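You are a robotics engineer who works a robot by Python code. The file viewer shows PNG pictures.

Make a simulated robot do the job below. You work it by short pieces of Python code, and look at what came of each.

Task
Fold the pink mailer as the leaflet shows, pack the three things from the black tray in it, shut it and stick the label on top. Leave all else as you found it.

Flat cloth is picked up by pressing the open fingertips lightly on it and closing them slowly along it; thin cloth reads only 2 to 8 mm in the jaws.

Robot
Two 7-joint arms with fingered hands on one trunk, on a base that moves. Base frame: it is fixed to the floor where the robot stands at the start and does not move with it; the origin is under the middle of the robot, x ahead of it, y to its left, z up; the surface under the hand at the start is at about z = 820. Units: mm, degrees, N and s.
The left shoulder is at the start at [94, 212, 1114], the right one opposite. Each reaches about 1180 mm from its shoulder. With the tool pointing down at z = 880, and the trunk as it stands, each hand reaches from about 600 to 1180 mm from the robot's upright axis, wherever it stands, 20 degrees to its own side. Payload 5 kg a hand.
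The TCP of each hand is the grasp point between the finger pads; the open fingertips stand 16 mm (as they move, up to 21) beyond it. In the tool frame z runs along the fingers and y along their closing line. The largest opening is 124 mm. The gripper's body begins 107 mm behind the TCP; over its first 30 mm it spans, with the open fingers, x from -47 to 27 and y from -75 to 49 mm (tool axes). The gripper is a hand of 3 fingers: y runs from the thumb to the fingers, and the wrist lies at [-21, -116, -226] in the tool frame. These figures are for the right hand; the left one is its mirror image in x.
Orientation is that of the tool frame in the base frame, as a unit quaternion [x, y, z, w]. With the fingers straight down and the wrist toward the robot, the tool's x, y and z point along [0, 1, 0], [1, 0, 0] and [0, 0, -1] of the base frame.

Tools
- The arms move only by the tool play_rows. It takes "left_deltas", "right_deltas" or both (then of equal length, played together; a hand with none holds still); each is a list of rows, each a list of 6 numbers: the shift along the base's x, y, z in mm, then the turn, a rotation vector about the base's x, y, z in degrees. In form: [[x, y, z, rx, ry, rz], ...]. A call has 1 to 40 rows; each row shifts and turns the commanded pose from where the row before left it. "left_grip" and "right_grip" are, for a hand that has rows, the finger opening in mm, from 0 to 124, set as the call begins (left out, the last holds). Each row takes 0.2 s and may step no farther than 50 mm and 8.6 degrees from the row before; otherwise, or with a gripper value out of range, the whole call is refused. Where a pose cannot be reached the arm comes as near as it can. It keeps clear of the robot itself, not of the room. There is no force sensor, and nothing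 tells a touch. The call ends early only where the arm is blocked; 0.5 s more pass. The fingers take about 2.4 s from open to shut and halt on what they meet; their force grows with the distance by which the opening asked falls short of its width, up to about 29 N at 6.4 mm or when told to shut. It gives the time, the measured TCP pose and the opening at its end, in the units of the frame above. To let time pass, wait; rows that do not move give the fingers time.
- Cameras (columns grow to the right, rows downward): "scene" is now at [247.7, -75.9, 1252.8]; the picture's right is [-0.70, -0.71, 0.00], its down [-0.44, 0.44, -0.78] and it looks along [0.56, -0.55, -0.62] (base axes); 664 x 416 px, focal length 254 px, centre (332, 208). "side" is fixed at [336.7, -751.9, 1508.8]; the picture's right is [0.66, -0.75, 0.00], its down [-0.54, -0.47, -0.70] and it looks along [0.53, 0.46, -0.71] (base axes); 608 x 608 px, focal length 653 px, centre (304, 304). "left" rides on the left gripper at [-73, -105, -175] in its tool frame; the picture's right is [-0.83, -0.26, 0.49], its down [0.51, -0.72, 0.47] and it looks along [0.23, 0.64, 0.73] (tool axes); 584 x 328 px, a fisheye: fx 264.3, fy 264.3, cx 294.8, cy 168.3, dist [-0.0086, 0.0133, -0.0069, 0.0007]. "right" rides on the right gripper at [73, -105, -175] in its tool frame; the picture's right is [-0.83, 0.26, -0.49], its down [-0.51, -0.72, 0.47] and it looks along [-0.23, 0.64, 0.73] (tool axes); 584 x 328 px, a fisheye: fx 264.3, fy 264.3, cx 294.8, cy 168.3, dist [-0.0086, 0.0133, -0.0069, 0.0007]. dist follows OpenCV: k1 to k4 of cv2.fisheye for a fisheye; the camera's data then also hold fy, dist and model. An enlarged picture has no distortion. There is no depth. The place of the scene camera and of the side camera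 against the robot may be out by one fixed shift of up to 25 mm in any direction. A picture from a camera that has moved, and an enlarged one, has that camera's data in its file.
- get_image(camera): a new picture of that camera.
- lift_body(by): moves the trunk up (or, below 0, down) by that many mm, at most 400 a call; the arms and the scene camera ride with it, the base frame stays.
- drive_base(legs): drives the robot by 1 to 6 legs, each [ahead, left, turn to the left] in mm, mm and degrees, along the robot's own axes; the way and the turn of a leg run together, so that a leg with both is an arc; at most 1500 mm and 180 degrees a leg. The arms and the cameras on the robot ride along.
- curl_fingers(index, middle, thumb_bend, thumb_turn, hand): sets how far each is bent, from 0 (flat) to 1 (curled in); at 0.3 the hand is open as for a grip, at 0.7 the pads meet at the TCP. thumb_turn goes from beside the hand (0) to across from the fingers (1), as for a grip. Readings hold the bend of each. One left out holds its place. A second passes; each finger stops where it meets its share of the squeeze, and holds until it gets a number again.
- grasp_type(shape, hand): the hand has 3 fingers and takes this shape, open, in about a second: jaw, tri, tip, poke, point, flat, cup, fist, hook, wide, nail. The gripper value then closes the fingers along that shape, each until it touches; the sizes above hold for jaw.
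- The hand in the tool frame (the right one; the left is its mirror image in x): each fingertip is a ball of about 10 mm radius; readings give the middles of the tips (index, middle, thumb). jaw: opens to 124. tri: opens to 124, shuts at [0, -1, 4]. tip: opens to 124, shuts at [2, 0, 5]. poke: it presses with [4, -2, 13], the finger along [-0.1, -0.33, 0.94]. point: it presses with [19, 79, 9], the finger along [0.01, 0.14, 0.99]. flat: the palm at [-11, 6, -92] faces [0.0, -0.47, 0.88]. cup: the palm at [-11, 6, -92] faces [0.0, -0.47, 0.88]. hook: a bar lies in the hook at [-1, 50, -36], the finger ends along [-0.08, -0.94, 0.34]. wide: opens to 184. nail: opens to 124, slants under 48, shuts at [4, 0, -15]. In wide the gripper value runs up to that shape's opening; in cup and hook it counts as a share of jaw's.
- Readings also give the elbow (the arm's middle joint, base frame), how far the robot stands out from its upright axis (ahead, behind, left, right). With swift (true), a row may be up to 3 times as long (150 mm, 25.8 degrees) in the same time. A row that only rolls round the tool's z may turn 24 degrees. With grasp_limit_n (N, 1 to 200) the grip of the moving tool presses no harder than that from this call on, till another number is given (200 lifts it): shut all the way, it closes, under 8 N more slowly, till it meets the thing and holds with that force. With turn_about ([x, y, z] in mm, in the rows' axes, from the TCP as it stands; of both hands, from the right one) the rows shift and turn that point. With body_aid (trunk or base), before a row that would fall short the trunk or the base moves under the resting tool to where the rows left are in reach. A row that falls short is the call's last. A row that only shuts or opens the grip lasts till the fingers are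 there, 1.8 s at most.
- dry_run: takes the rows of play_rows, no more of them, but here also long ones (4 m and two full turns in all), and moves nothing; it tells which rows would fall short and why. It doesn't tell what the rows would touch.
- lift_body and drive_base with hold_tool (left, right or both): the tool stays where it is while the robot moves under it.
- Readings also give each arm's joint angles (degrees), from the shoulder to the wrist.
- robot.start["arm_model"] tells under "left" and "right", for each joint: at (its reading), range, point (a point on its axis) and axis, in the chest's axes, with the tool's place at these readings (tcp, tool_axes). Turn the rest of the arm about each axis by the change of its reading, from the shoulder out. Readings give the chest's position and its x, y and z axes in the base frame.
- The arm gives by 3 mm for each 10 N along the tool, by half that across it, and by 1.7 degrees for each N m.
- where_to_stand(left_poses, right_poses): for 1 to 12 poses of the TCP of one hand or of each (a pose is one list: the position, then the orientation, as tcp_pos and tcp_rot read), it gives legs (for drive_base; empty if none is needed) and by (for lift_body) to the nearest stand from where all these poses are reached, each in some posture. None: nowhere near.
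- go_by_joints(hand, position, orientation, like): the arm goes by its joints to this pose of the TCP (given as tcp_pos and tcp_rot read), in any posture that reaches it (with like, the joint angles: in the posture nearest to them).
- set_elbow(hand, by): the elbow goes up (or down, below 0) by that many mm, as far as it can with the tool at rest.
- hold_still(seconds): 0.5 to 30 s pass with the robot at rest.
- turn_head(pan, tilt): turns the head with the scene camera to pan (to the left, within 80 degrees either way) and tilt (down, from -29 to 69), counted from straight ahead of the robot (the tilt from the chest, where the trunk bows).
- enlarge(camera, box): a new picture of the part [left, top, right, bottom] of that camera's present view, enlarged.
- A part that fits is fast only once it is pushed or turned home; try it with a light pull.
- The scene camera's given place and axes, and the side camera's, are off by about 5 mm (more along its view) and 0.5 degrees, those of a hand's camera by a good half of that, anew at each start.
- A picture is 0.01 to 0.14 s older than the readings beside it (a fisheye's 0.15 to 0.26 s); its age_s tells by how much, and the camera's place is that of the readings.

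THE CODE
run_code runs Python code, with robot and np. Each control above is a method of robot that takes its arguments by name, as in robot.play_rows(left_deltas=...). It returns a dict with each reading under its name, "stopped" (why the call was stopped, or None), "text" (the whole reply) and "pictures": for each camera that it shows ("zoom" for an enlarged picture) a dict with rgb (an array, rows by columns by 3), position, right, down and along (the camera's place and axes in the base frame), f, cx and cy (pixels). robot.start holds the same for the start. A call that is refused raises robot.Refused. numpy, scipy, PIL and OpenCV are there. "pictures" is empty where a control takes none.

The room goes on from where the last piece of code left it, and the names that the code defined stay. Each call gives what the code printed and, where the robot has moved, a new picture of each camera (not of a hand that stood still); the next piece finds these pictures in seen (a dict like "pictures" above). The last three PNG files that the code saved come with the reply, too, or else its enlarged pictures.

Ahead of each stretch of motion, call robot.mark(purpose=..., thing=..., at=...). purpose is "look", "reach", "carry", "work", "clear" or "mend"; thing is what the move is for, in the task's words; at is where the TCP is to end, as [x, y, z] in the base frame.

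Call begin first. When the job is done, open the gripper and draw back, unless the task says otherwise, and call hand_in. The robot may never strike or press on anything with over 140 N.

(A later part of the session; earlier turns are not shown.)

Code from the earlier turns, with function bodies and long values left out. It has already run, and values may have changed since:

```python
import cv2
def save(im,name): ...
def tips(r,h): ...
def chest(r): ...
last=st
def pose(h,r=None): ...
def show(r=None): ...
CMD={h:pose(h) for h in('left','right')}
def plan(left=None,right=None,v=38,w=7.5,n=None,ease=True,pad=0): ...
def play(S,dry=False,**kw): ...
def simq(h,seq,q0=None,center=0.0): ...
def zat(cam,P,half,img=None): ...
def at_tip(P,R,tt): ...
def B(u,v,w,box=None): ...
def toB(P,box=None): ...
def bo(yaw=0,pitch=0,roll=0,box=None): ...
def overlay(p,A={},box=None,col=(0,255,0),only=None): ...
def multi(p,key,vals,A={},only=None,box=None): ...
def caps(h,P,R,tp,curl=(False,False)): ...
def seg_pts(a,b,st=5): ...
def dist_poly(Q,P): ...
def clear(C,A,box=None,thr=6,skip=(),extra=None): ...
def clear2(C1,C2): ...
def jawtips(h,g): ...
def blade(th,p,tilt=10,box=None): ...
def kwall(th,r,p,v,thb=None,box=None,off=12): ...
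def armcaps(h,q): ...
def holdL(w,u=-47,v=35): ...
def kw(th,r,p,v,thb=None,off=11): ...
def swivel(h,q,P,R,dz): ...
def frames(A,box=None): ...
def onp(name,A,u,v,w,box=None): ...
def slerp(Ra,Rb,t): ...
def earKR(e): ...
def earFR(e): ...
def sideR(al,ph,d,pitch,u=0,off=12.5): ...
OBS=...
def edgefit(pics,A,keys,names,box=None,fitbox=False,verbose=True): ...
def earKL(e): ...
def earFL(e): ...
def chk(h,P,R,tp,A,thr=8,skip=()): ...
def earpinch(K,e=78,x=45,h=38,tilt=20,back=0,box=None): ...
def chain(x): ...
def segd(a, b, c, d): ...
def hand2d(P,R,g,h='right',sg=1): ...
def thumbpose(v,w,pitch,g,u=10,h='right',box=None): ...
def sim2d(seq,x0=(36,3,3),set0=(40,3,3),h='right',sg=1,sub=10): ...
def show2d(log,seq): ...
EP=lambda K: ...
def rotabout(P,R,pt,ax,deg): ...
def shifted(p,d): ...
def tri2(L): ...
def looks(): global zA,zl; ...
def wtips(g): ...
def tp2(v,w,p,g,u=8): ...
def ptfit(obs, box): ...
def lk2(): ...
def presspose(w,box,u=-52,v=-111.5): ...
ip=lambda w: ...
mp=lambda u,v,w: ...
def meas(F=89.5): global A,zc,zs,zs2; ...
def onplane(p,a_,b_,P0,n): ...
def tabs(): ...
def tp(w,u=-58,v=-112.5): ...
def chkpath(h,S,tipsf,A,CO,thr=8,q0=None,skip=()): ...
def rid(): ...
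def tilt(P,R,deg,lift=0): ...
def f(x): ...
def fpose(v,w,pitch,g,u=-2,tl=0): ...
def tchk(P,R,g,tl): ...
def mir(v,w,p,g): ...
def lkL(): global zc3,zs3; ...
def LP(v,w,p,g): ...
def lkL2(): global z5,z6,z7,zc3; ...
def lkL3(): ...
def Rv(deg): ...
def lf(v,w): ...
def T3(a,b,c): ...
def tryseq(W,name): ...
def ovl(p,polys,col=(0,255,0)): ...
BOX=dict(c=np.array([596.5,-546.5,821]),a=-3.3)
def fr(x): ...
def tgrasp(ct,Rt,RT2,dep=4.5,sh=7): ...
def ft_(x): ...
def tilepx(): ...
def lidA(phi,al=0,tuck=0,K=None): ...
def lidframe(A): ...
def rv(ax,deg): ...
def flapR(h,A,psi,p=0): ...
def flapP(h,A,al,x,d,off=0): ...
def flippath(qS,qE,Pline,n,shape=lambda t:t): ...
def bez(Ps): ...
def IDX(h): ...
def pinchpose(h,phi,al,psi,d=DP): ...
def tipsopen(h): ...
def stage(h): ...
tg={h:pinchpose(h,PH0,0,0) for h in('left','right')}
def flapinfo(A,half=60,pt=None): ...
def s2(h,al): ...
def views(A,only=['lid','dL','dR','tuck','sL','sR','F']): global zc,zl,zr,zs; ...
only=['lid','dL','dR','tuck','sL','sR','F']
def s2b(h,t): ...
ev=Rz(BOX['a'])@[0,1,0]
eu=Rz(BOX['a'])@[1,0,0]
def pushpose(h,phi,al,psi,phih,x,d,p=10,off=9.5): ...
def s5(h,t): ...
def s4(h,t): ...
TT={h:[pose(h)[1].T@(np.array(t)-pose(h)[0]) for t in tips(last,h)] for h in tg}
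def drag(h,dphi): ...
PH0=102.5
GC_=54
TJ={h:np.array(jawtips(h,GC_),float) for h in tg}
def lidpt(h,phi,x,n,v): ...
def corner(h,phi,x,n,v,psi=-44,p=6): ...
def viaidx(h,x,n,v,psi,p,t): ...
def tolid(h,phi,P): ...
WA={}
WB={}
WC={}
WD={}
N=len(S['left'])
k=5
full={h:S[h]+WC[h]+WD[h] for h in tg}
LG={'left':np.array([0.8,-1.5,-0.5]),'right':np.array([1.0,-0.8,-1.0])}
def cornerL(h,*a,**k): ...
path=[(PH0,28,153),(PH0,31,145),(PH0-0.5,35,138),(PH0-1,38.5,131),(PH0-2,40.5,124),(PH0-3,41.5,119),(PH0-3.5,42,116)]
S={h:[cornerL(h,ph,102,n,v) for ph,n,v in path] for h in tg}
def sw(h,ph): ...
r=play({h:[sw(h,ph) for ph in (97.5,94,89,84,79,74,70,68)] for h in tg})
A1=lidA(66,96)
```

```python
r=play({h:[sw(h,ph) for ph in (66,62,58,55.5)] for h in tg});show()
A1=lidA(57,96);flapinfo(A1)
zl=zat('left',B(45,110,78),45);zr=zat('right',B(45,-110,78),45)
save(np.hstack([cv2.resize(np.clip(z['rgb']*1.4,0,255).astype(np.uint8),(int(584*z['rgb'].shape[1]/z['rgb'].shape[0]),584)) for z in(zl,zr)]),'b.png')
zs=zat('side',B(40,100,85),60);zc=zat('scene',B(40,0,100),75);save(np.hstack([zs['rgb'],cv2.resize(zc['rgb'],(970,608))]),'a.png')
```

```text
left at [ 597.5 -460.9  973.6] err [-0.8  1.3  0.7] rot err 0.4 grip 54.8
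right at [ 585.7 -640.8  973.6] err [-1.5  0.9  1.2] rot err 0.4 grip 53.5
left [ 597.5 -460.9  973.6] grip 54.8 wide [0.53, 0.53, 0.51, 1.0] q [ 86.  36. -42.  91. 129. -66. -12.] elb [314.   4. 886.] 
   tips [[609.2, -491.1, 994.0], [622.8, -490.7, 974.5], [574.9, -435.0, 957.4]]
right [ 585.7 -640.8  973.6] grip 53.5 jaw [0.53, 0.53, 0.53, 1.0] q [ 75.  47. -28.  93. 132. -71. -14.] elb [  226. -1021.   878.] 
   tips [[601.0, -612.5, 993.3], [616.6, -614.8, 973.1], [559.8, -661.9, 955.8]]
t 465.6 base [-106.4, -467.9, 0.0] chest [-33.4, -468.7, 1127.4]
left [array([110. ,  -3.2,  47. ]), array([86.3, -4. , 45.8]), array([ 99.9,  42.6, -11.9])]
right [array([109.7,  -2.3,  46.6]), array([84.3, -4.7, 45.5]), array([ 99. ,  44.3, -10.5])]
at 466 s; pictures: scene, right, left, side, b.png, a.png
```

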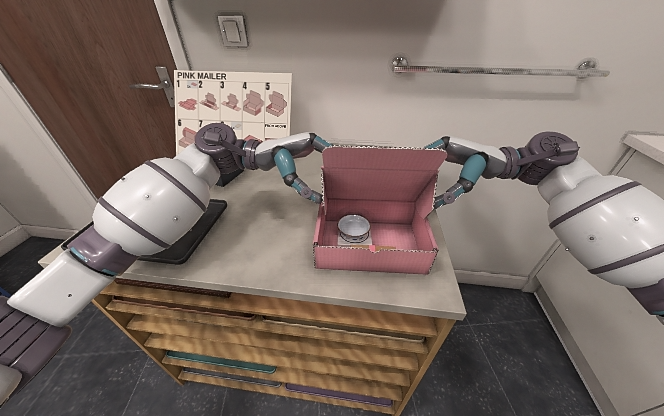

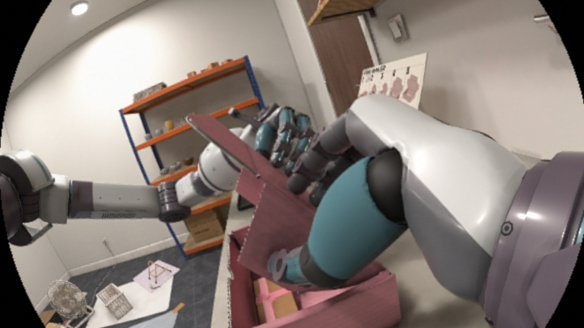

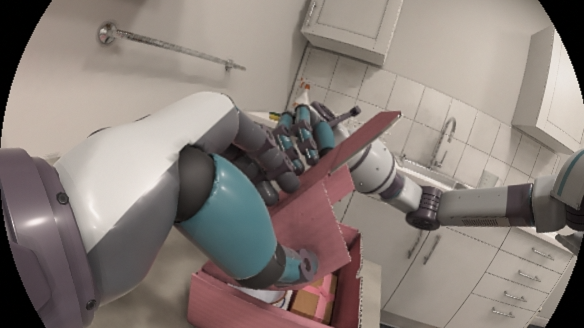

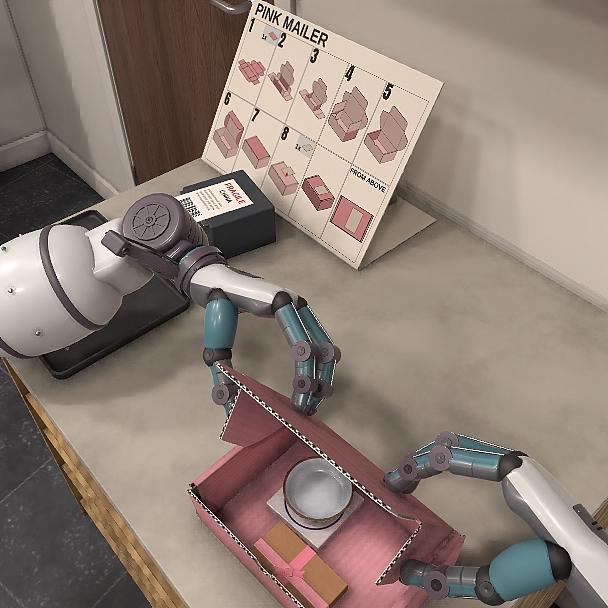

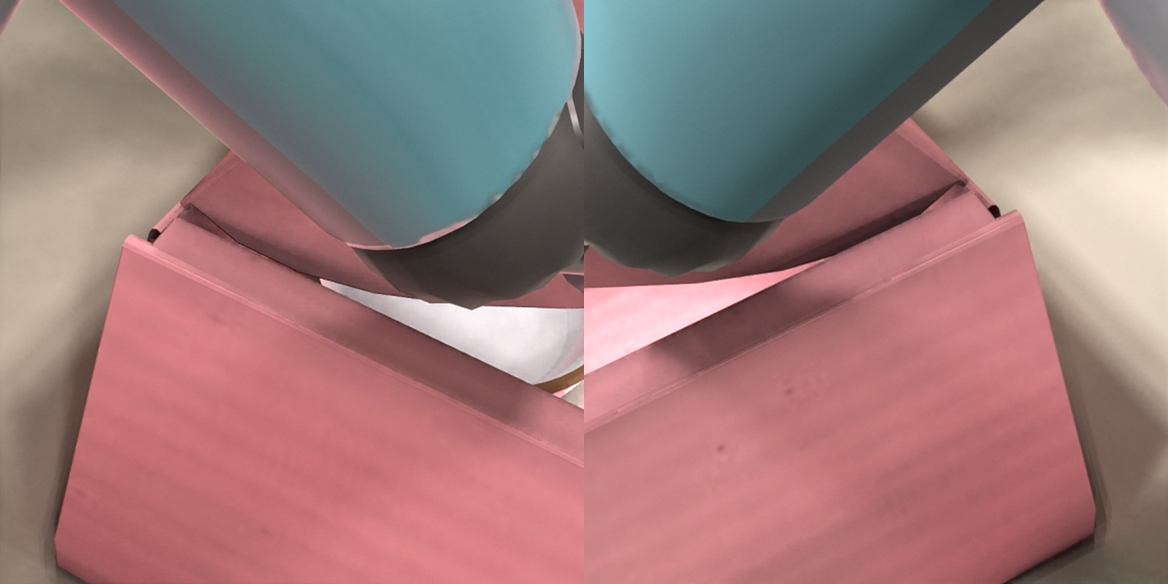

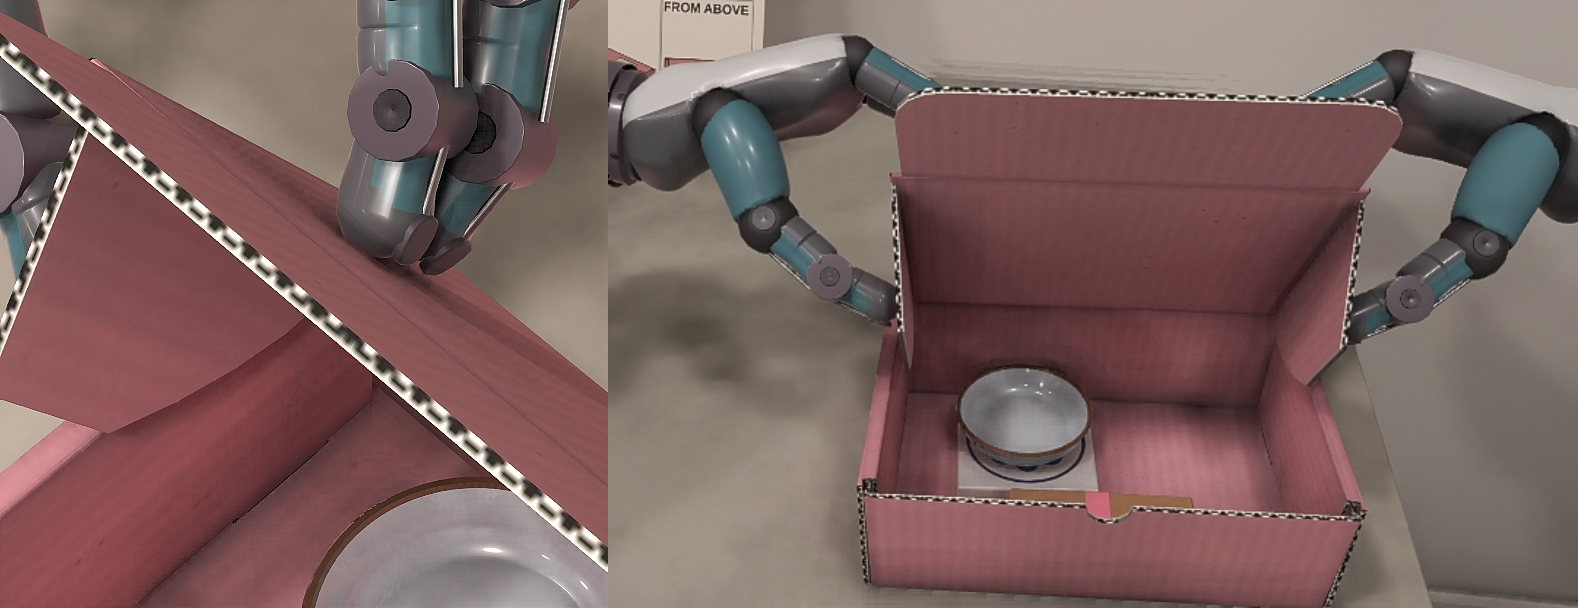

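```python
for h in tg: print(clear(caps(h,*sw(h,36),TJ[h]),lidA(37,95),thr=14))
robot.mark(purpose='work',thing='lid of the mailer',at=sw('right',36)[0].tolist())
r=play({h:[sw(h,ph) for ph in (53.5,49.5,45,41,37.5,36)] for h in tg});show()
A1=lidA(37,94);flapinfo(A1);views(A1)
```

```text
{'indextip-lid': -3, 'middletip-lid': -1, 'thumb2-dL': 13, 'thumbtip-oL': 11, 'thumbtip-sL': 9, 'thumbtip-iL': 10, 'thumbtip-dL': -4}
{'indextip-lid': -3, 'middletip-lid': -1, 'thumbtip-oR': 10, 'thumbtip-sR': 9, 'thumbtip-iR': 10, 'thumbtip-dR': -2}
left at [ 576.8 -459.9  945.5] err [-0.   1.  -0.7] rot err 0.7 grip 54.3
right at [ 563.5 -640.3  945.9] err [-2.2  0.   0.2] rot err 0.5 grip 54.5
left [ 576.8 -459.9  945.5] grip 54.3 wide [0.52, 0.53, 0.52, 1.0] q [ 81.  37. -38.  97. 124. -63. -28.] elb [288.  10. 862.] 
   tips [[580.7, -489.7, 969.2], [600.1, -489.8, 955.4], [561.1, -434.4, 922.1]]
right [ 563.5 -640.3  945.9] grip 54.5 jaw [0.53, 0.53, 0.51, 1.0] q [ 69.  48. -22.  99. 129. -68. -30.] elb [  196. -1025.   860.] 
   tips [[572.3, -610.9, 968.9], [592.8, -614.1, 955.2], [546.2, -663.5, 921.4]]
t 467.3 base [-106.4, -467.9, 0.0] chest [-33.5, -468.7, 1127.8]
left [array([108.5,  -5. ,  47.2]), array([84.7, -5.6, 46.1]), array([ 98.5,  42.6, -10.2])]
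right [array([109. ,  -4.3,  46.3]), array([84.2, -6. , 44.4]), array([ 98.5,  43.4, -11.3])]
at 467 s; pictures: scene, right, left, side, a.png, b.png
```

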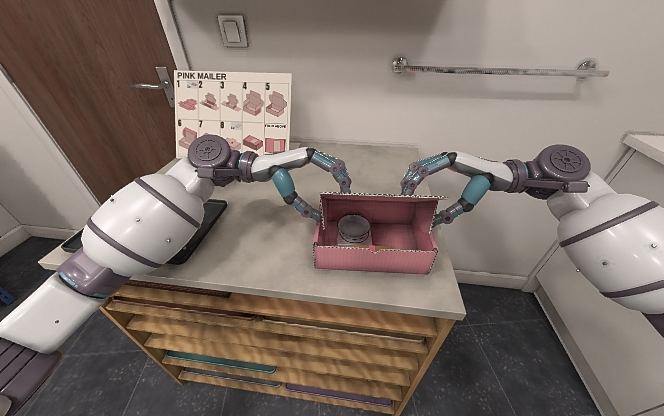

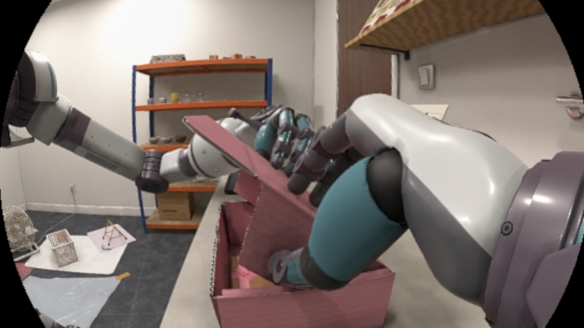

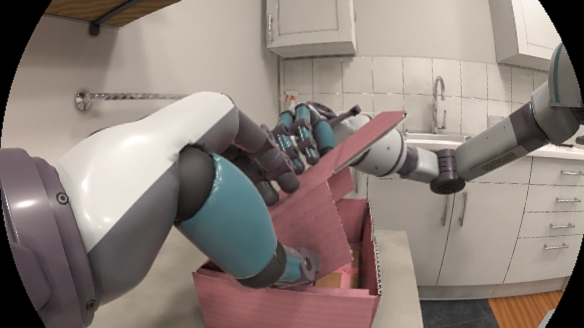

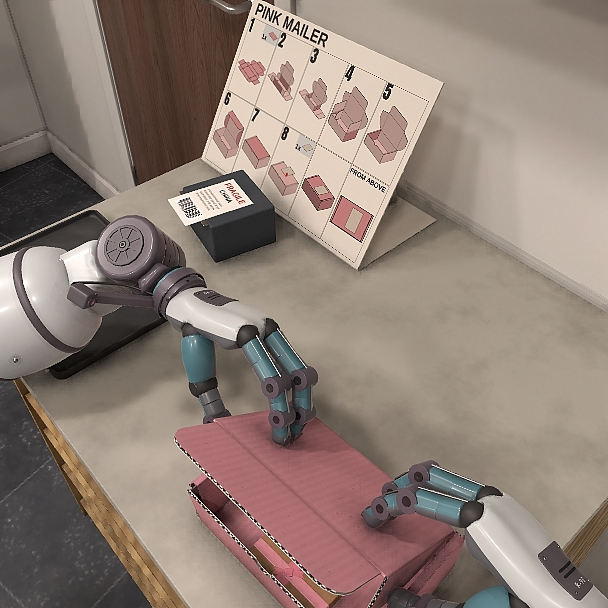

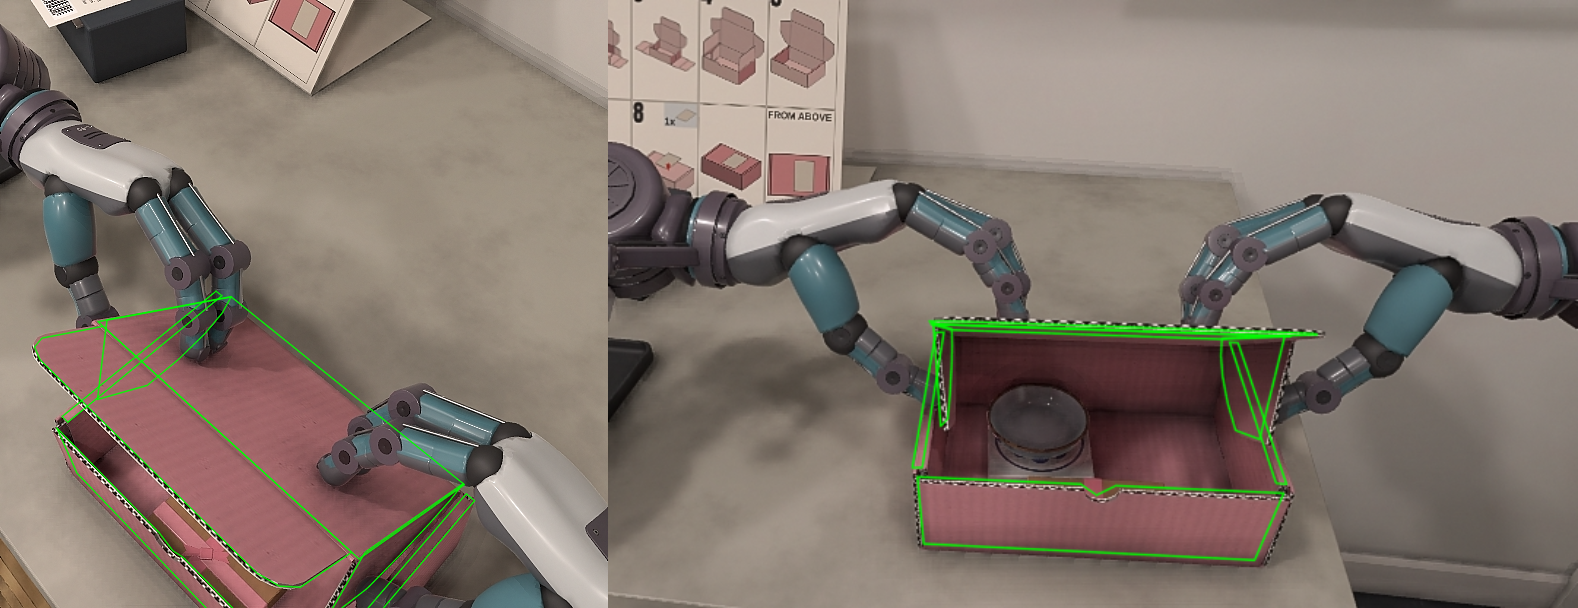

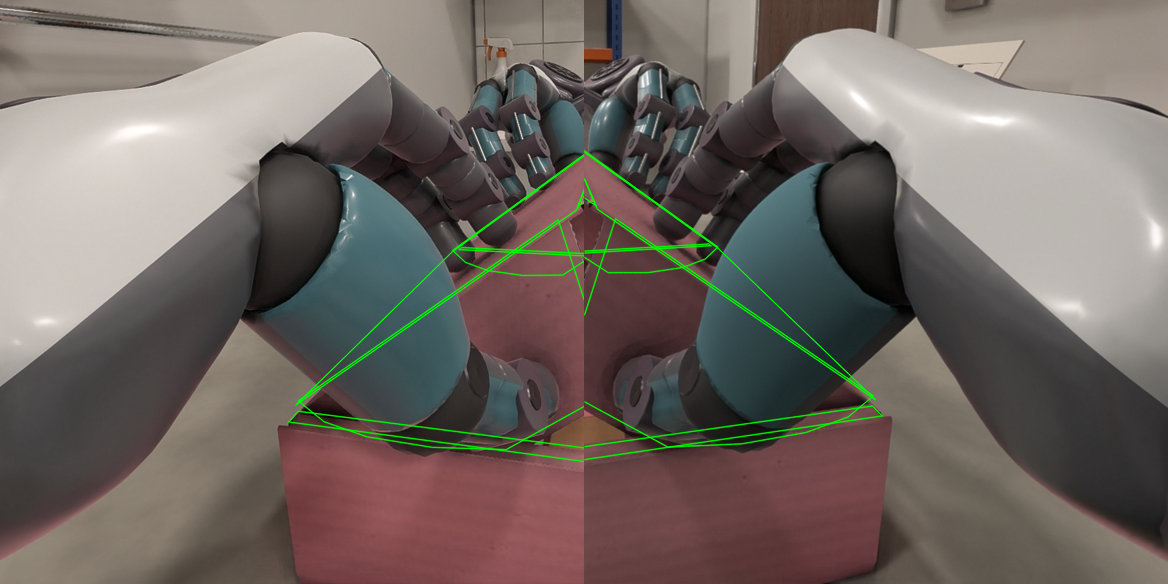

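```python
cp,cR=chest(last)
GT_=54;TL=np.array(jawtips('left',GT_),float);GS=92;TR=np.array(jawtips('right',GS),float)
def lxm(phi,x,m,v,K=None):
    H,ex,ev_,en=lidframe(lidA(phi,K=K));return H+x*ex-m*en+v*ev_
def tuckpt(phi,tau,s,v,off=11.5,K=None):
    t=np.radians(tau);return lxm(phi,150+s*np.cos(t)+off*np.sin(t),-s*np.sin(t)+off*np.cos(t),v,K)
VT=-22
def tk(phi,tau,s,p,roll,yaw=0,off=11.5,K=None): return at_tip(tuckpt(phi,tau,s,VT,off,K),Rv(-p)@bo(yaw,0,roll),TL[2])
print((Rv(-20)@bo(0,0,0))[:,2].round(2))
def stoppose(du=0,w=60,v=-62,p=20,K=90): 
    R=flapR('right',lidA(90),-44,p);return at_tip(B(76.5+1.4+9.5+du,v,w),R,TR[0])
for roll in(0,-20,-35):
    seq=[tk(38,0,52,-5,roll,off=50)]+[tk(38-6*t,104*t,52-10*t,-5+22*t,roll) for t in np.linspace(0,1,6)]+[tk(22,104,42,27,roll)]
    AS=[lidA(38,90,0)]+[lidA(38-6*t,90,104*t) for t in np.linspace(0,1,6)]+[lidA(22,90,104)]
    W=[corner('left',46,104,40,135),(lxm(38,150,45,100),slerp(CMD['left'][1],seq[0][1],0.45)),seq[0]]
    S=plan(left=W,v=35,w=8,ease=False)['left'];qs=simq('left',S+seq[1:],center=0.02)
    print('roll',roll,len(S),'min margin',round(min(m for q,e,m,el in qs)),'min|q6|',round(min(abs(q[5]) for q,e,m,el in qs)))
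    for (P,R),(q,e,m,el),A in zip(seq,qs[len(S)-1:],AS):
        print('  ',toB(P).round(),q.round(),round(e,1),round(m),el.round(),clear(caps('left',P,R,TL)+armcaps('left',q),A,thr=8,extra=OBS))
```

```text
[ 0.3 -0.  -0.9]
roll 0 13 min margin 13 min|q6| 57
   [-11. -22. 241.] [ 131.   21.  -74.  109.   69. -101.   79.] 0.0 14 [ 438. -119. 1176.] {}
   [-34. -22. 210.] [130.  22. -77. 113.  69. -99.  83.] 0.0 16 [ 436. -110. 1171.] {'thumbtip-tuck': -2}
   [-47. -22. 195.] [131.  23. -80. 118.  64. -98.  88.] 0.0 17 [ 434. -103. 1174.] {'thumbtip-tuck': -2}
   [-54. -22. 177.] [131.  23. -83. 122.  59. -97.  91.] 0.0 18 [ 433. -100. 1173.] {'thumbtip-tuck': -2}
   [-53. -22. 159.] [131.  24. -86. 125.  53. -97.  94.] 0.0 18 [ 433.  -99. 1169.] {'indextip-lid': 3, 'middletip-lid': 2, 'thumbtip-tuck': -2}
   [-47. -22. 144.] [131.  23. -90. 126.  47. -96.  97.] 0.0 18 [ 433.  -99. 1164.] {'indextip-lid': -1, 'middletip-lid': -2, 'thumbtip-tuck': -2}
   [-36. -22. 134.] [130.  23. -92. 127.  41. -96.  98.] 0.0 17 [ 434. -100. 1158.] {'indextip-lid': 1, 'middletip-lid': 0, 'thumbtip-tuck': -2}
   [-45. -22. 113.] [ 128.   22.  -98.  131.   26. -100.  104.] 0.0 13 [ 439. -110. 1141.] {'indextip-lid': 0, 'middletip-lid': 0, 'thumbtip-F': 5, 'thumbtip-tuck': -2}
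roll -20 11 min margin 9 min|q6| 54
   [-11. -21. 241.] [122.  28. -66. 114.  67. -89.  85.] 0.0 26 [ 420.  -60. 1109.] {}
   [-34. -21. 210.] [120.  30. -68. 119.  65. -88.  89.] 0.0 25 [ 415.  -49. 1097.] {'thumbtip-tuck': -2}
   [-47. -21. 194.] [120.  31. -70. 124.  60. -87.  92.] 0.0 20 [ 410.  -40. 1092.] {'thumbtip-tuck': -2}
   [-54. -21. 176.] [119.  32. -73. 127.  53. -86.  94.] 0.0 17 [ 406.  -33. 1083.] {'middletip-lid': 7, 'thumbtip-tuck': -2}
   [-53. -21. 159.] [117.  33. -75. 130.  46. -85.  96.] 0.0 14 [ 402.  -29. 1071.] {'indextip-lid': 5, 'middletip-lid': -2, 'thumbtip-tuck': -2}
   [-47. -21. 144.] [116.  33. -77. 131.  39. -84.  96.] 0.0 13 [ 399.  -26. 1058.] {'indextip-lid': 1, 'middletip-lid': -5, 'thumbtip-tuck': -2}
   [-36. -21. 134.] [114.  33. -79. 132.  32. -82.  96.] 0.0 12 [ 396.  -24. 1046.] {'indextip-lid': 2, 'middletip-lid': -3, 'thumbtip-tuck': -2}
   [-45. -21. 113.] [110.  34. -84. 135.  15. -83.  99.] 0.0 9 [ 388.  -20. 1016.] {'indextip-lid': 2, 'middletip-lid': -3, 'thumbtip-F': 5, 'thumbtip-tuck': -2}
roll -35 10 min margin 9 min|q6| 50
   [-11. -20. 240.] [114.  33. -61. 118.  66. -78.  90.] 0.0 26 [ 397.  -21. 1059.] {}
   [-34. -20. 210.] [112.  35. -63. 123.  63. -77.  93.] 0.0 21 [ 388.  -10. 1043.] {'thumbtip-tuck': -2}
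   [-47. -20. 194.] [110.  36. -64. 127.  56. -76.  95.] 0.0 17 [ 380.   -1. 1032.] {'thumbtip-tuck': -2}
   [-54. -20. 176.] [108.  37. -66. 130.  49. -74.  96.] 0.0 14 [ 372.    6. 1017.] {'middletip-lid': 4, 'thumbtip-tuck': -2}
   [-53. -20. 158.] [106.  38. -67. 132.  42. -73.  97.] 0.0 12 [ 364.   11. 1001.] {'indextip-lid': 6, 'middletip-lid': -4, 'thumbtip-tuck': -2}
   [-47. -20. 144.] [103.  38. -69. 133.  35. -71.  96.] 0.0 11 [356.  14. 985.] {'indextip-lid': 2, 'middle2-lid': 8, 'middletip-lid': -8, 'thumbtip-tuck': -2}
   [-36. -20. 134.] [101.  39. -70. 133.  28. -68.  96.] 0.0 11 [350.  15. 970.] {'indextip-lid': 4, 'middletip-lid': -6, 'thumbtip-tuck': -2}
   [-44. -20. 113.] [ 95.  39. -72. 135.  11. -66.  96.] 0.0 9 [328.  21. 934.] {'indextip-lid': 4, 'middletip-lid': -6, 'thumbtip-F': 5, 'thumbtip-tuck': -2}
at 467 s; pictures: none, as the robot has not moved
```

```python
VT=-12;YW,RO=-20,-9
seq=[tk(38,0,52,-5,RO,YW,off=50)]+[tk(38-6*t,104*t,52-10*t,-5+27*t,RO,YW) for t in np.linspace(0,1,6)]+[tk(22,104,42,32,RO,YW)]
AS=[lidA(38,90,0)]+[lidA(38-6*t,90,104*t) for t in np.linspace(0,1,6)]+[lidA(22,90,104)]
rel={h:cornerL(h,46,102,40,126) for h in tg}
WLt=[rel['left'],(lxm(38,135,50,110),slerp(rel['left'][1],seq[0][1],0.35)),seq[0]]
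SL=plan(left=WLt,v=35,w=8,ease=False)['left'];qs=simq('left',SL+seq[1:],center=0.02)
for (P,R),(q,e,m,el),A in zip(SL+seq[1:],qs,[lidA(40,90)]*(len(SL)-1)+AS):
    print('  ',toB(P).round(),q.round(),round(e,1),round(m),el.round(),clear(caps('left',P,R,TL)+armcaps('left',q),A,thr=8,extra=OBS))
sp=stoppose(12)
WRt=[rel['right'],(B(55,-125,150),slerp(rel['right'][1],sp[1],0.35)),(sp[0]+eu*12-ev*14+[0,0,40],slerp(rel['right'][1],sp[1],0.85)),sp]
SR=plan(right=WRt,v=35,w=8,ease=False)['right']+[stoppose(0)];qs=simq('right',SR,center=0.02)
for i,((P,R),(q,e,m,el)) in enumerate(zip(SR,qs)):
    print('  ',toB(P).round(),q.round(),round(e,1),round(m),el.round(),clear(caps('right',P,R,TR if i>1 else TJ['right'])+armcaps('right',q),lidA(40,90),thr=8,extra=OBS))
```

```text
[ -0.  98. 138.] [ 82.  36. -38.  95. 125. -65. -21.] 0.0 39 [295.   9. 867.] {'indextip-lid': 7, 'middletip-lid': 7, 'thumbtip-dL': 1}
   [  3. 103. 155.] [ 85.  38. -39.  97. 121. -64. -13.] 0.0 43 [299.  21. 886.] {'thumbtip-dL': 6}
   [  3. 106. 174.] [ 88.  41. -41. 101. 115. -62.  -4.] 0.0 43 [302.  39. 915.] {}
   [  4. 109. 192.] [ 93.  43. -44. 104. 109. -61.   5.] 0.0 40 [308.  52. 946.] {}
   [  2.  95. 204.] [ 98.  44. -48. 107. 101. -62.  16.] 0.0 37 [320.  53. 975.] {}
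   [ -1.  71. 211.] [104.  42. -52. 110.  93. -64.  27.] 0.0 34 [ 339.   43. 1003.] {}
   [ -4.  47. 219.] [109.  40. -57. 111.  85. -68.  38.] 0.0 33 [ 361.   25. 1031.] {}
   [ -7.  23. 226.] [114.  36. -60. 112.  80. -73.  47.] 0.0 32 [ 385.   -1. 1061.] {}
   [-10.  -1. 233.] [119.  32. -64. 112.  76. -80.  55.] 0.0 32 [ 406.  -33. 1093.] {}
   [-13. -24. 241.] [124.  27. -68. 110.  74. -86.  61.] 0.0 29 [ 425.  -71. 1128.] {}
   [-36. -24. 211.] [123.  28. -70. 115.  72. -85.  64.] 0.0 29 [ 420.  -60. 1114.] {'thumbtip-tuck': -2}
   [-50. -24. 195.] [122.  30. -72. 120.  66. -83.  68.] 0.0 24 [ 415.  -49. 1110.] {'thumbtip-tuck': -2}
   [-56. -24. 178.] [121.  31. -74. 125.  58. -82.  71.] 0.0 19 [ 411.  -42. 1101.] {'thumbtip-tuck': -2}
   [-56. -24. 160.] [120.  31. -76. 128.  50. -81.  72.] 0.0 16 [ 408.  -36. 1090.] {'indextip-lid': 1, 'middletip-lid': 4, 'thumbtip-tuck': -2}
   [-50. -24. 146.] [118.  32. -79. 130.  42. -80.  74.] 0.0 14 [ 405.  -33. 1077.] {'indextip-lid': -2, 'middletip-lid': 1, 'thumbtip-tuck': -2}
   [-40. -24. 137.] [117.  32. -81. 131.  34. -79.  74.] 0.0 13 [ 403.  -31. 1065.] {'indextip-lid': -1, 'middletip-lid': 4, 'thumbtip-tuck': -2}
   [-48. -24. 115.] [113.  33. -85. 135.  17. -81.  77.] 0.0 9 [ 397.  -29. 1034.] {'indextip-lid': -1, 'middletip-lid': 3, 'thumbtip-F': 5, 'thumbtip-tuck': -2}
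   [  -0. -100.  137.] [ 71.  47. -23.  96. 129. -71. -24.] 0.0 35 [  208. -1023.   867.] {'indextip-lid': 7, 'middletip-lid': 7, 'thumbtip-dR': 3}
   [  21. -111.  145.] [ 74.  46. -24.  92. 129. -74. -18.] 0.0 35 [  227. -1016.   876.] {}
   [  50. -123.  149.] [ 79.  45. -26.  85. 128. -78. -12.] 0.0 36 [  251. -1006.   888.] {}
   [  62. -123.  131.] [ 80.  44. -28.  82. 127. -80.  -8.] 0.0 35 [ 259. -999.  887.] {}
   [  71. -121.  108.] [ 80.  43. -30.  79. 126. -82.  -3.] 0.0 33 [ 266. -991.  885.] {}
   [  73. -116.   83.] [ 80.  42. -31.  77. 124. -82.   0.] 0.0 33 [ 267. -985.  878.] {}
   [  64. -106.   54.] [ 78.  41. -32.  77. 123. -81.   2.] 0.0 34 [ 260. -982.  866.] {}
   [  52. -106.   54.] [ 76.  42. -30.  80. 123. -81.   3.] 0.0 34 [ 250. -987.  861.] {'indextip-K': -3, 'middletip-K': 3}
at 467 s; pictures: none, as the robot has not moved
```

```python
r=play({'left':SL+seq[1:]},dry=True);r2=play({'right':SR},dry=True)
robot.mark(purpose='clear',thing='dust flaps of the mailer',at=rel['right'][0].tolist())
r=play({h:[cornerL(h,36.3,100,42,119),cornerL(h,38,100.5,41.5,123),cornerL(h,42,101,41,125),rel[h]] for h in tg});show()
A1=lidA(38,89);views(A1)
```

```text
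every row is in reach
left fingertips at the last pose, as now bent (base frame): [[557.0, -594.0, 950.0], [566.0, -572.0, 951.0], [501.0, -556.0, 915.0]]
every row is in reach
right fingertips at the last pose, as now bent (base frame): [[646.0, -629.0, 882.0], [651.0, -635.0, 860.0], [592.0, -680.0, 875.0]]
left at [ 587.9 -448.5  962.7] err [ 0.3  0.8 -0.9] rot err 0.6 grip 54.1
right at [ 572.8 -651.7  961.8] err [-2.1  1.4 -1.3] rot err 0.6 grip 53.6
left [ 587.9 -448.5  962.7] grip 54.1 wide [0.53, 0.53, 0.53, 1.0] q [ 84.  37. -40.  94. 128. -65. -20.] elb [300.  14. 878.] 
   tips [[596.0, -478.5, 985.0], [612.6, -478.4, 968.0], [569.3, -423.3, 941.7]]
right [ 572.8 -651.7  961.8] grip 53.6 jaw [0.53, 0.53, 0.53, 1.0] q [ 72.  48. -25.  96. 132. -71. -22.] elb [  213. -1028.   873.] 
   tips [[584.8, -623.1, 982.3], [603.3, -625.6, 966.2], [550.3, -674.1, 939.6]]
t 468.7 base [-106.4, -467.9, 0.0] chest [-33.3, -468.6, 1127.4]
at 469 s; pictures: scene, right, left, side, a.png, b.png
```

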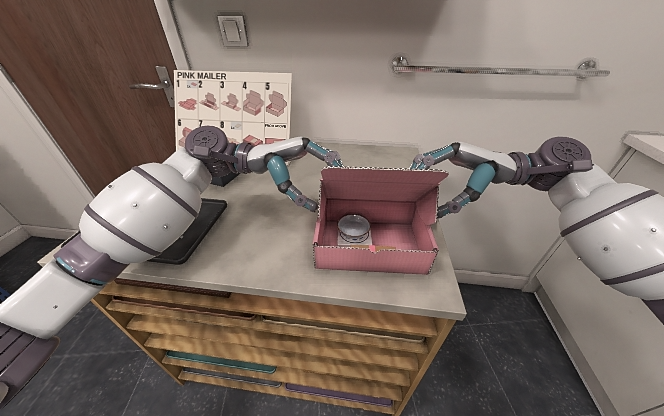

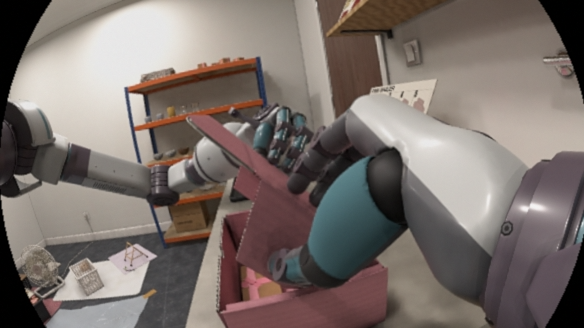

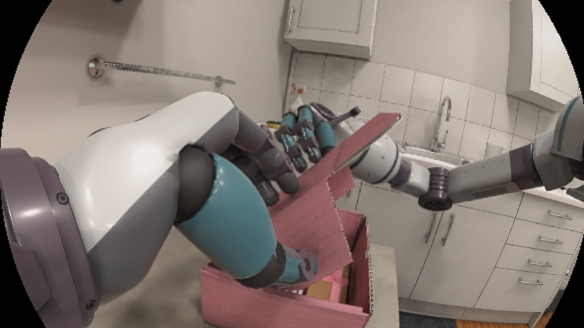

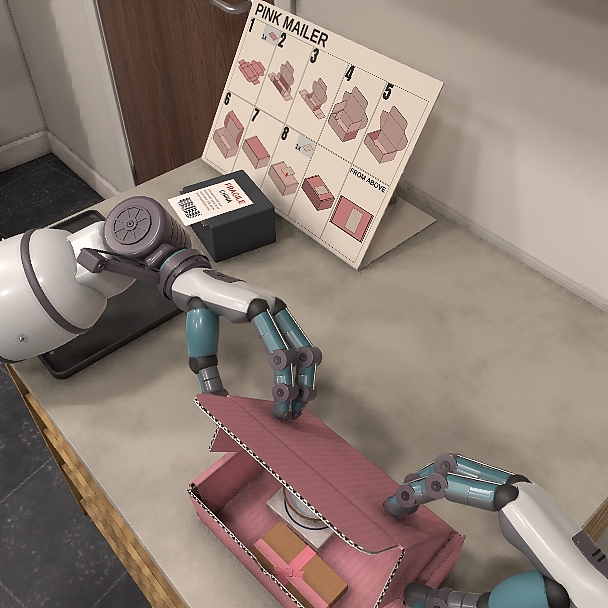

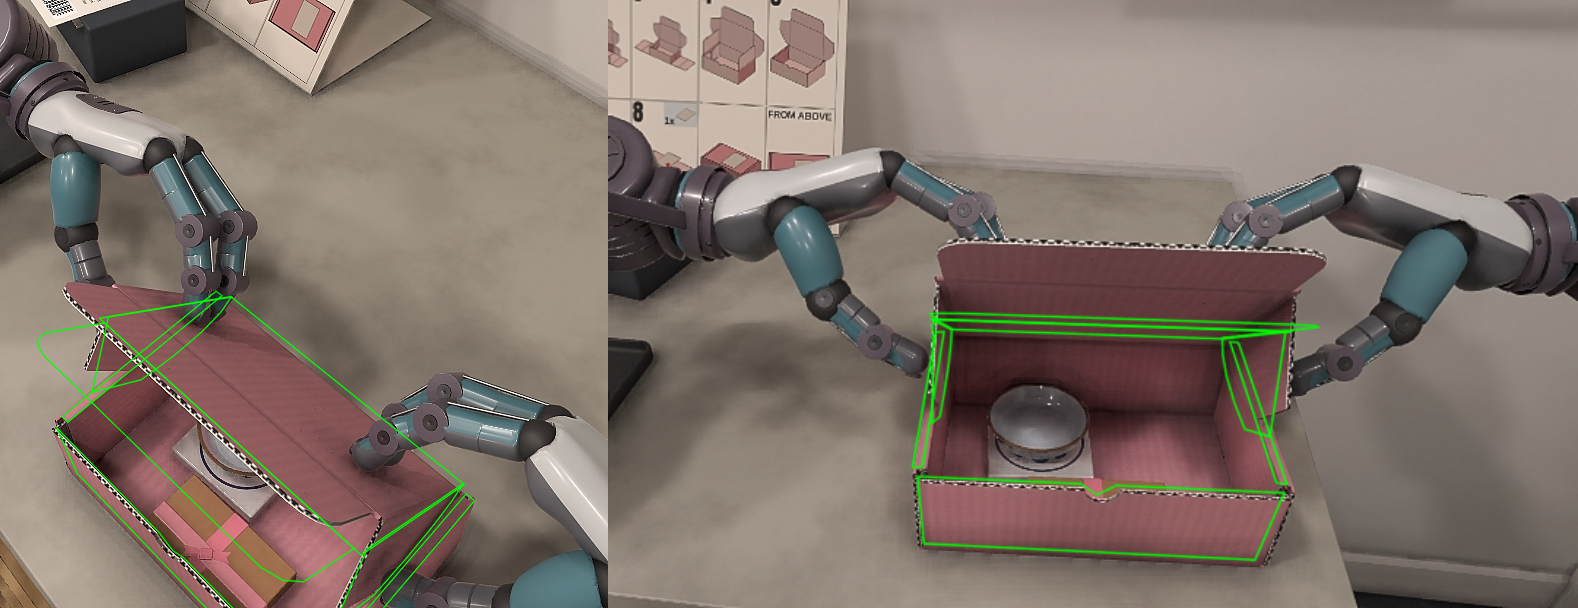

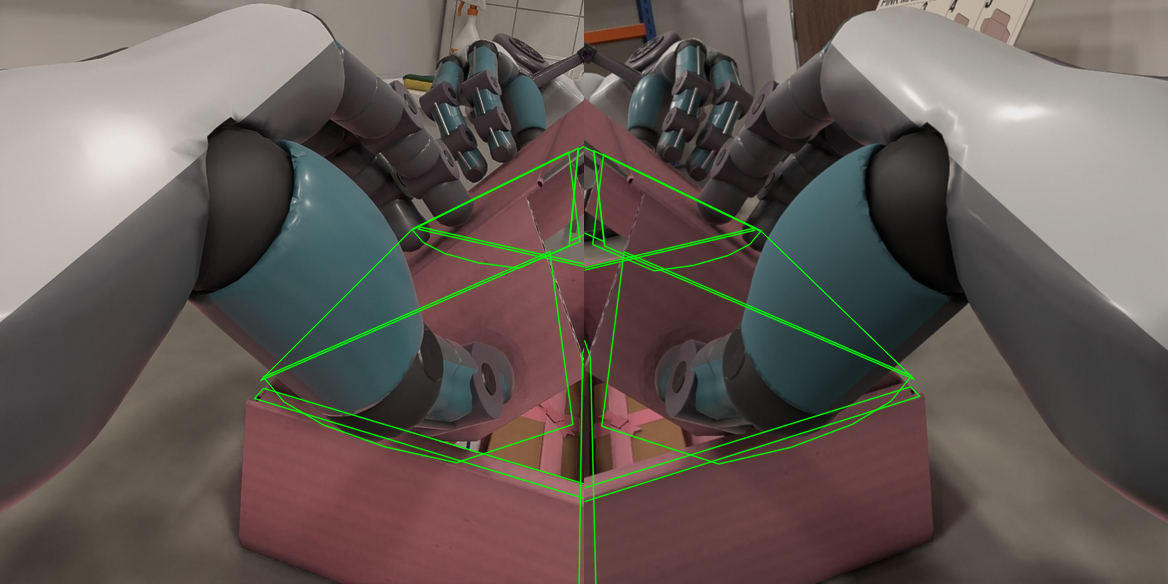

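```python
a,b=edgefit([zs,zc],lidA(47,88),['lid','tuck'],['lid','tuck','dL','dR'],box=BOX)
print(180-a['K']-a['lid'])
for h in tg: print([tolid(h,47.5,np.array(t)).round(1) for t in tips(last,h)])
cp,cR=chest(last)
GT_=80;TL=np.array(jawtips('left',GT_),float)
def sched(tau): # lid angle, place on the flap, pitch
    return np.interp(tau,[0,25,60,104],[44,41,38,33]),np.interp(tau,[0,104],[57,43]),np.interp(tau,[0,25,60,80,104],[-24,-22,-10,-3,4])
for YW,RO in((-20,-9),(-30,-16),(-40,-22)):
    def tq(tau,off=11):
        ph,s,p=sched(tau);return tk(ph,tau,s,p,RO,YW,off)
    taus=[0,25,45,60,80,104]
    seq=[tq(0,45)]+[tq(t) for t in taus]+[tk(22,104,43,15,RO,YW)]
    AS=[lidA(44,90,0)]+[lidA(sched(t)[0],90,t) for t in taus]+[lidA(22,90,104)]
    WLt=[(lxm(44,128,52,112),slerp(CMD['left'][1],seq[0][1],0.35)),seq[0]]
    SL=plan(left=WLt,v=35,w=8,ease=False)['left'];qs=simq('left',SL+seq[1:],center=0.02)
    CR=caps('right',*cornerL('right',43,102,40,126),TJ['right'])
    print(YW,RO,len(SL))
    for (P,R),(q,e,m,el),A in list(zip(SL+seq[1:],qs,[lidA(44,90)]*(len(SL)-1)+AS))[len(SL)-1:]:
        C=caps('left',P,R,TL)+armcaps('left',q)
        print('  ',toB(P).round(),q.round(),round(e,1),round(m),el.round(),clear(C,A,thr=8,extra=OBS),clear2(C,CR))
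```

```text
{'lid': np.float64(45.2), 'tuck': np.float64(-1.1)} {'c': array([ 579., -550.,  821.]), 'a': -3.6}
47.16534733772278
[array([110. ,  -9.7,  72.4]), array([ 86.3, -10.4,  73.6]), array([ 98.4,  41.7, 125.8])]
[array([109.4,  -6.3,  72.5]), array([85. , -9.2, 73.9]), array([ 99. ,  45.5, 125.7])]
-20 -9 9
   [  8. -29. 237.] [127.  23. -71.  94.  92. -89.  55.] 0.0 26 [ 437. -103. 1144.] {} (29, 'indextip', 'index2')
   [-16. -29. 212.] [125.  24. -72.  99.  91. -87.  58.] 0.0 28 [ 432.  -89. 1133.] {'thumbtip-tuck': -3} (10, 'indextip', 'index2')
   [-36. -29. 186.] [124.  26. -74. 105.  88. -84.  61.] 0.0 31 [ 427.  -75. 1122.] {'indextip-lid': 6, 'middletip-lid': 4, 'thumbtip-tuck': -3} (2, 'indextip', 'indextip')
   [-41. -29. 168.] [124.  28. -75. 110.  81. -81.  64.] 0.0 34 [ 421.  -62. 1118.] {'indextip-lid': -2, 'middletip-lid': -3, 'thumbtip-tuck': -3} (1, 'indextip', 'indextip')
   [-40. -29. 156.] [123.  29. -77. 114.  75. -79.  66.] 0.0 30 [ 418.  -55. 1114.] {'indextip-lid': -5, 'middletip-lid': -5, 'thumbtip-tuck': -3} (0, 'index2', 'indextip')
   [-35. -29. 141.] [122.  30. -79. 117.  66. -77.  68.] 0.0 27 [ 414.  -47. 1106.] {'indextip-lid': -5, 'middletip-lid': -5, 'thumbtip-tuck': -3} (0, 'index2', 'indextip')
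   [-23. -29. 128.] [121.  31. -80. 120.  57. -75.  70.] 0.0 24 [ 412.  -42. 1097.] {'indextip-lid': -1, 'middletip-lid': 1, 'thumb2-tuck': 4, 'thumbtip-tuck': -3} (1, 'index2', 'middletip')
   [-31. -29. 108.] [119.  32. -84. 127.  40. -75.  75.] 0.0 17 [ 406.  -34. 1077.] {'indextip-lid': -1, 'middletip-lid': 1, 'thumb2-tuck': 5, 'thumbtip-F': 4, 'thumbtip-tuck': -2} (2, 'index2', 'indextip')
-30 -16 8
   [  4. -37. 238.] [122.  24. -67.  93.  98. -84.  47.] 0.0 31 [ 434.  -93. 1110.] {} (18, 'indextip', 'index2')
   [-19. -37. 213.] [120.  26. -68.  98.  96. -82.  50.] 0.0 33 [ 428.  -79. 1096.] {'thumbtip-tuck': -3} (2, 'indextip', 'index2')
   [-39. -37. 187.] [119.  28. -69. 103.  93. -79.  52.] 0.0 36 [ 421.  -64. 1083.] {'indextip-lid': 4, 'middletip-lid': 1, 'thumbtip-tuck': -3} (-2, 'index2', 'index2')
   [-44. -37. 169.] [118.  30. -70. 108.  86. -76.  54.] 0.0 36 [ 414.  -50. 1078.] {'indextip-lid': -5, 'middletip-lid': -7, 'thumbtip-tuck': -3} (-6, 'indextip', 'indextip')
   [-43. -37. 157.] [117.  31. -71. 112.  81. -73.  54.] 0.0 32 [ 410.  -42. 1073.] {'indextip-lid': -8, 'middletip-lid': -9, 'thumbtip-tuck': -3} (-11, 'index2', 'indextip')
   [-38. -37. 141.] [116.  32. -73. 115.  73. -70.  55.] 0.0 29 [ 404.  -33. 1066.] {'indextip-lid': -9, 'middletip-lid': -9, 'thumbtip-tuck': -3} (-15, 'index2', 'indextip')
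   [-26. -37. 128.] [115.  33. -74. 117.  64. -67.  56.] 0.0 27 [ 400.  -28. 1056.] {'indextip-lid': -5, 'middletip-lid': -4, 'thumb2-lid': 5, 'thumb2-tuck': 2, 'thumbtip-tuck': -3} (-8, 'index2', 'middletip')
   [-35. -37. 107.] [112.  34. -77. 124.  48. -65.  60.] 0.0 20 [ 390.  -15. 1036.] {'indextip-lid': -5, 'middletip-lid': -4, 'thumb2-lid': 5, 'thumb2-tuck': 3, 'thumbtip-F': 4, 'thumbtip-tuck': -2} (-8, 'index2', 'indextip')
-40 -22 7
   [  0. -44. 240.] [118.  23. -64.  90. 104. -82.  38.] 0.0 33 [ 434.  -96. 1080.] {} (13, 'indextip', 'index2')
   [-24. -44. 215.] [116.  25. -64.  95. 103. -79.  41.] 0.0 36 [ 426.  -81. 1064.] {'thumbtip-tuck': -3} (-1, 'middletip', 'index2')
   [-44. -44. 189.] [114.  27. -65. 100. 100. -77.  42.] 0.0 38 [ 418.  -66. 1050.] {'indextip-lid': 1, 'middletip-lid': -3, 'thumbtip-tuck': -3} (-5, 'middletip', 'indextip')
   [-49. -44. 170.] [113.  29. -66. 105.  94. -73.  42.] 0.0 39 [ 411.  -52. 1044.] {'indextip-lid': -9, 'middletip-lid': -10, 'thumbtip-tuck': -3} (-9, 'middle2', 'indextip')
   [-48. -44. 157.] [113.  30. -67. 108.  89. -70.  42.] 0.0 36 [ 406.  -43. 1039.] {'index2-lid': 7, 'index3-lid': 7, 'indextip-lid': -9, 'middle2-lid': 5, 'middle3-lid': 5, 'middletip-lid': -9, 'thumbtip-tuck': -3} (-10, 'middle2', 'indextip')
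   [-43. -44. 141.] [112.  32. -68. 111.  82. -67.  42.] 0.0 33 [ 400.  -34. 1033.] {'index2-lid': 5, 'index3-lid': 5, 'indextip-lid': -9, 'middle2-lid': 4, 'middle3-lid': 5, 'middletip-lid': -9, 'thumb2-tuck': 7, 'thumbtip-tuck': -3} (-11, 'index2', 'indextip')
   [-31. -44. 127.] [111.  32. -69. 113.  75. -63.  41.] 0.0 31 [ 395.  -28. 1025.] {'indextip-lid': -11, 'middletip-lid': -10, 'thumb2-lid': 0, 'thumb2-tuck': -1, 'thumbtip-tuck': -3} (-17, 'index2', 'indextip')
   [-39. -44. 105.] [108.  35. -71. 120.  61. -59.  44.] 0.0 24 [ 382.  -12. 1009.] {'index2-lid': 8, 'indextip-lid': -10, 'middletip-lid': -10, 'thumb2-lid': 1, 'thumb2-tuck': 0, 'thumbtip-F': 4, 'thumbtip-tuck': -2} (-7, 'index2', 'indextip')
at 469 s; pictures: none, as the robot has not moved
```

```python
VT=0;YW,RO=-12,-5
def fclear(P,R,phi,K=None):
    H,ex,ev_,en=lidframe(lidA(phi,K=K));return min(-((P+R@TL[i]-H)@en) for i in(0,1))
def tkm(phi,tau,s,m,pmin=-26,off=11,K=None):
    lo,hi=-60,70
    for _ in range(25):
        p=(lo+hi)/2
        if fclear(*tk(phi,tau,s,p,RO,YW,off,K),phi,K)<m: lo=p
        else: hi=p
    return tk(phi,tau,s,max(p,pmin),RO,YW,off,K),max(p,pmin)
def phis(tau): return np.interp(tau,[0,12,25,60,104],[47.3,47,43.5,38.5,33])
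def ss(tau): return np.interp(tau,[0,104],[57,43])
def tq(tau,off=11): return tkm(phis(tau),tau,ss(tau),np.interp(tau,[0,75,104],[15,15,10]),off=off)
for t in(0,12,25,45,60,80,104): print(t,round(tq(t)[1],1),toB(tq(t)[0][0]).round())
pre=tk(47.3,0,57,-26,RO,YW,off=26)
WLt=[(lxm(47.3,122,45,116),slerp(CMD['left'][1],pre[1],0.3)),(lxm(47.3,150,52,50),slerp(CMD['left'][1],pre[1],0.75)),pre]
SL=plan(left=WLt,v=35,w=8.3,ease=True)['left'];qs=simq('left',SL,center=0.02)
CR=caps('right',*pose('right'),TJ['right'])
for i,((P,R),(q,e,m,el)) in enumerate(zip(SL,qs)):
    C=caps('left',P,R,TL if i>0 else TJ['left'])+armcaps('left',q)
    print('  ',toB(P).round(),q.round(),round(e,1),round(m),el.round(),clear(C,lidA(47.3,88),thr=10,extra=OBS),clear2(C,CR))
print(clear2(caps('left',*tq(25)[0],TL),CR))
r=play({'left':SL+[tq(t)[0] for t in(0,25,45,60,80,104)]},dry=True)
if 'every row is in reach' in r['text']:
    robot.mark(purpose='reach',thing='tuck flap of the mailer',at=pre[0].tolist())
    r=play({'left':SL},left_grip=GT_);show()
    A1=lidA(47.3,88)
    zs=zat('side',B(-20,0,160),170);zc=zat('scene',B(-10,0,150),100);zl=zat('left',B(-60,0,200),110);zr=zat('right',B(-40,0,170),110)
    save(np.hstack([overlay(zs,A1,only=only),cv2.resize(overlay(zc,A1,only=only),(970,608))]),'a.png')
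    save(np.hstack([cv2.resize(overlay(z,A1,only=only),(int(584*z['rgb'].shape[1]/z['rgb'].shape[0]),584)) for z in(zl,zr)]),'b.png')
```

```text
0 -26 [ -6. -10. 218.]
12 -26 [-15. -10. 208.]
25 -26 [-30. -10. 189.]
45 -14.0 [-36. -10. 173.]
60 -6.0 [-37. -10. 161.]
80 0.7 [-33. -10. 145.]
104 1.2 [-21. -10. 126.]
   [  6. 103. 150.] [ 85.  38. -40.  95. 124. -65. -16.] 0.0 40 [302.  18. 887.] {'indextip-lid': 6, 'middletip-lid': 8, 'thumbtip-dL': 5} (126, 'indextip', 'indextip')
   [ 14. 107. 165.] [ 89.  39. -42.  96. 120. -64.  -8.] 0.0 44 [311.  26. 910.] {} (124, 'indextip', 'indextip')
   [ 22. 112. 182.] [ 93.  40. -45.  97. 115. -65.   0.] 0.0 47 [322.  34. 940.] {} (133, 'indextip', 'indextip')
   [ 30. 114. 197.] [ 98.  41. -47.  97. 110. -67.   8.] 0.0 47 [333.  36. 970.] {} (139, 'indextip', 'index2')
   [ 27. 101. 202.] [103.  41. -51.  99. 105. -68.  17.] 0.0 45 [345.  33. 994.] {} (127, 'indextip', 'index2')
   [ 24.  87. 208.] [107.  40. -55. 100. 100. -71.  26.] 0.0 44 [ 359.   25. 1019.] {'thumbtip-lid': 8, 'thumbtip-tuck': 8} (115, 'indextip', 'index2')
   [ 21.  73. 213.] [112.  38. -58. 101.  96. -75.  34.] 0.0 40 [ 373.   12. 1044.] {'thumbtip-tuck': 5} (104, 'indextip', 'index2')
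   [ 18.  59. 218.] [116.  35. -62. 101.  93. -79.  41.] 0.0 36 [ 389.   -5. 1070.] {'thumbtip-tuck': 9} (94, 'indextip', 'index2')
   [ 15.  42. 223.] [120.  32. -65. 100.  91. -83.  48.] 0.0 32 [ 404.  -28. 1097.] {} (81, 'indextip', 'index2')
   [ 10.  19. 225.] [124.  28. -69.  98.  90. -88.  54.] 0.0 27 [ 420.  -59. 1123.] {} (63, 'indextip', 'index2')
   [  7.  -0. 227.] [127.  25. -72.  96.  90. -92.  59.] 0.0 23 [ 431.  -88. 1147.] {} (48, 'indextip', 'index2')
   [  5. -10. 228.] [129.  23. -74.  95.  91. -93.  61.] 0.0 22 [ 436. -104. 1161.] {} (40, 'indextip', 'index2')
(24, 'indextip', 'indextip')
every row is in reach
left fingertips at the last pose, as now bent (base frame): [[591.0, -577.0, 943.0], [596.0, -554.0, 941.0], [521.0, -547.0, 943.0]]
left at [ 582.8 -560.2 1048.8] err [-0.5  0.4  0. ] rot err 0.4 grip 77.3
left [ 582.8 -560.2 1048.8] grip 77.3 wide [0.44, 0.44, 0.46, 0.99] q [128.  23. -73.  94.  90. -94.  61.] elb [ 436. -103. 1157.] 
   tips [[620.7, -583.0, 1024.3], [626.7, -558.8, 1019.7], [537.6, -547.8, 1067.3]]
right [ 573.  -651.5  961.8] grip 53.6 jaw [0.53, 0.53, 0.53, 1.0] q [ 72.  48. -25.  96. 132. -71. -22.] elb [  213. -1028.   873.] 
   tips [[585.3, -621.9, 983.4], [603.5, -625.4, 966.2], [550.5, -673.9, 939.6]]
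t 471.4 base [-106.5, -467.9, 0.0] chest [-33.0, -469.0, 1127.2]
at 471 s; pictures: scene, left, side, a.png, b.png
```

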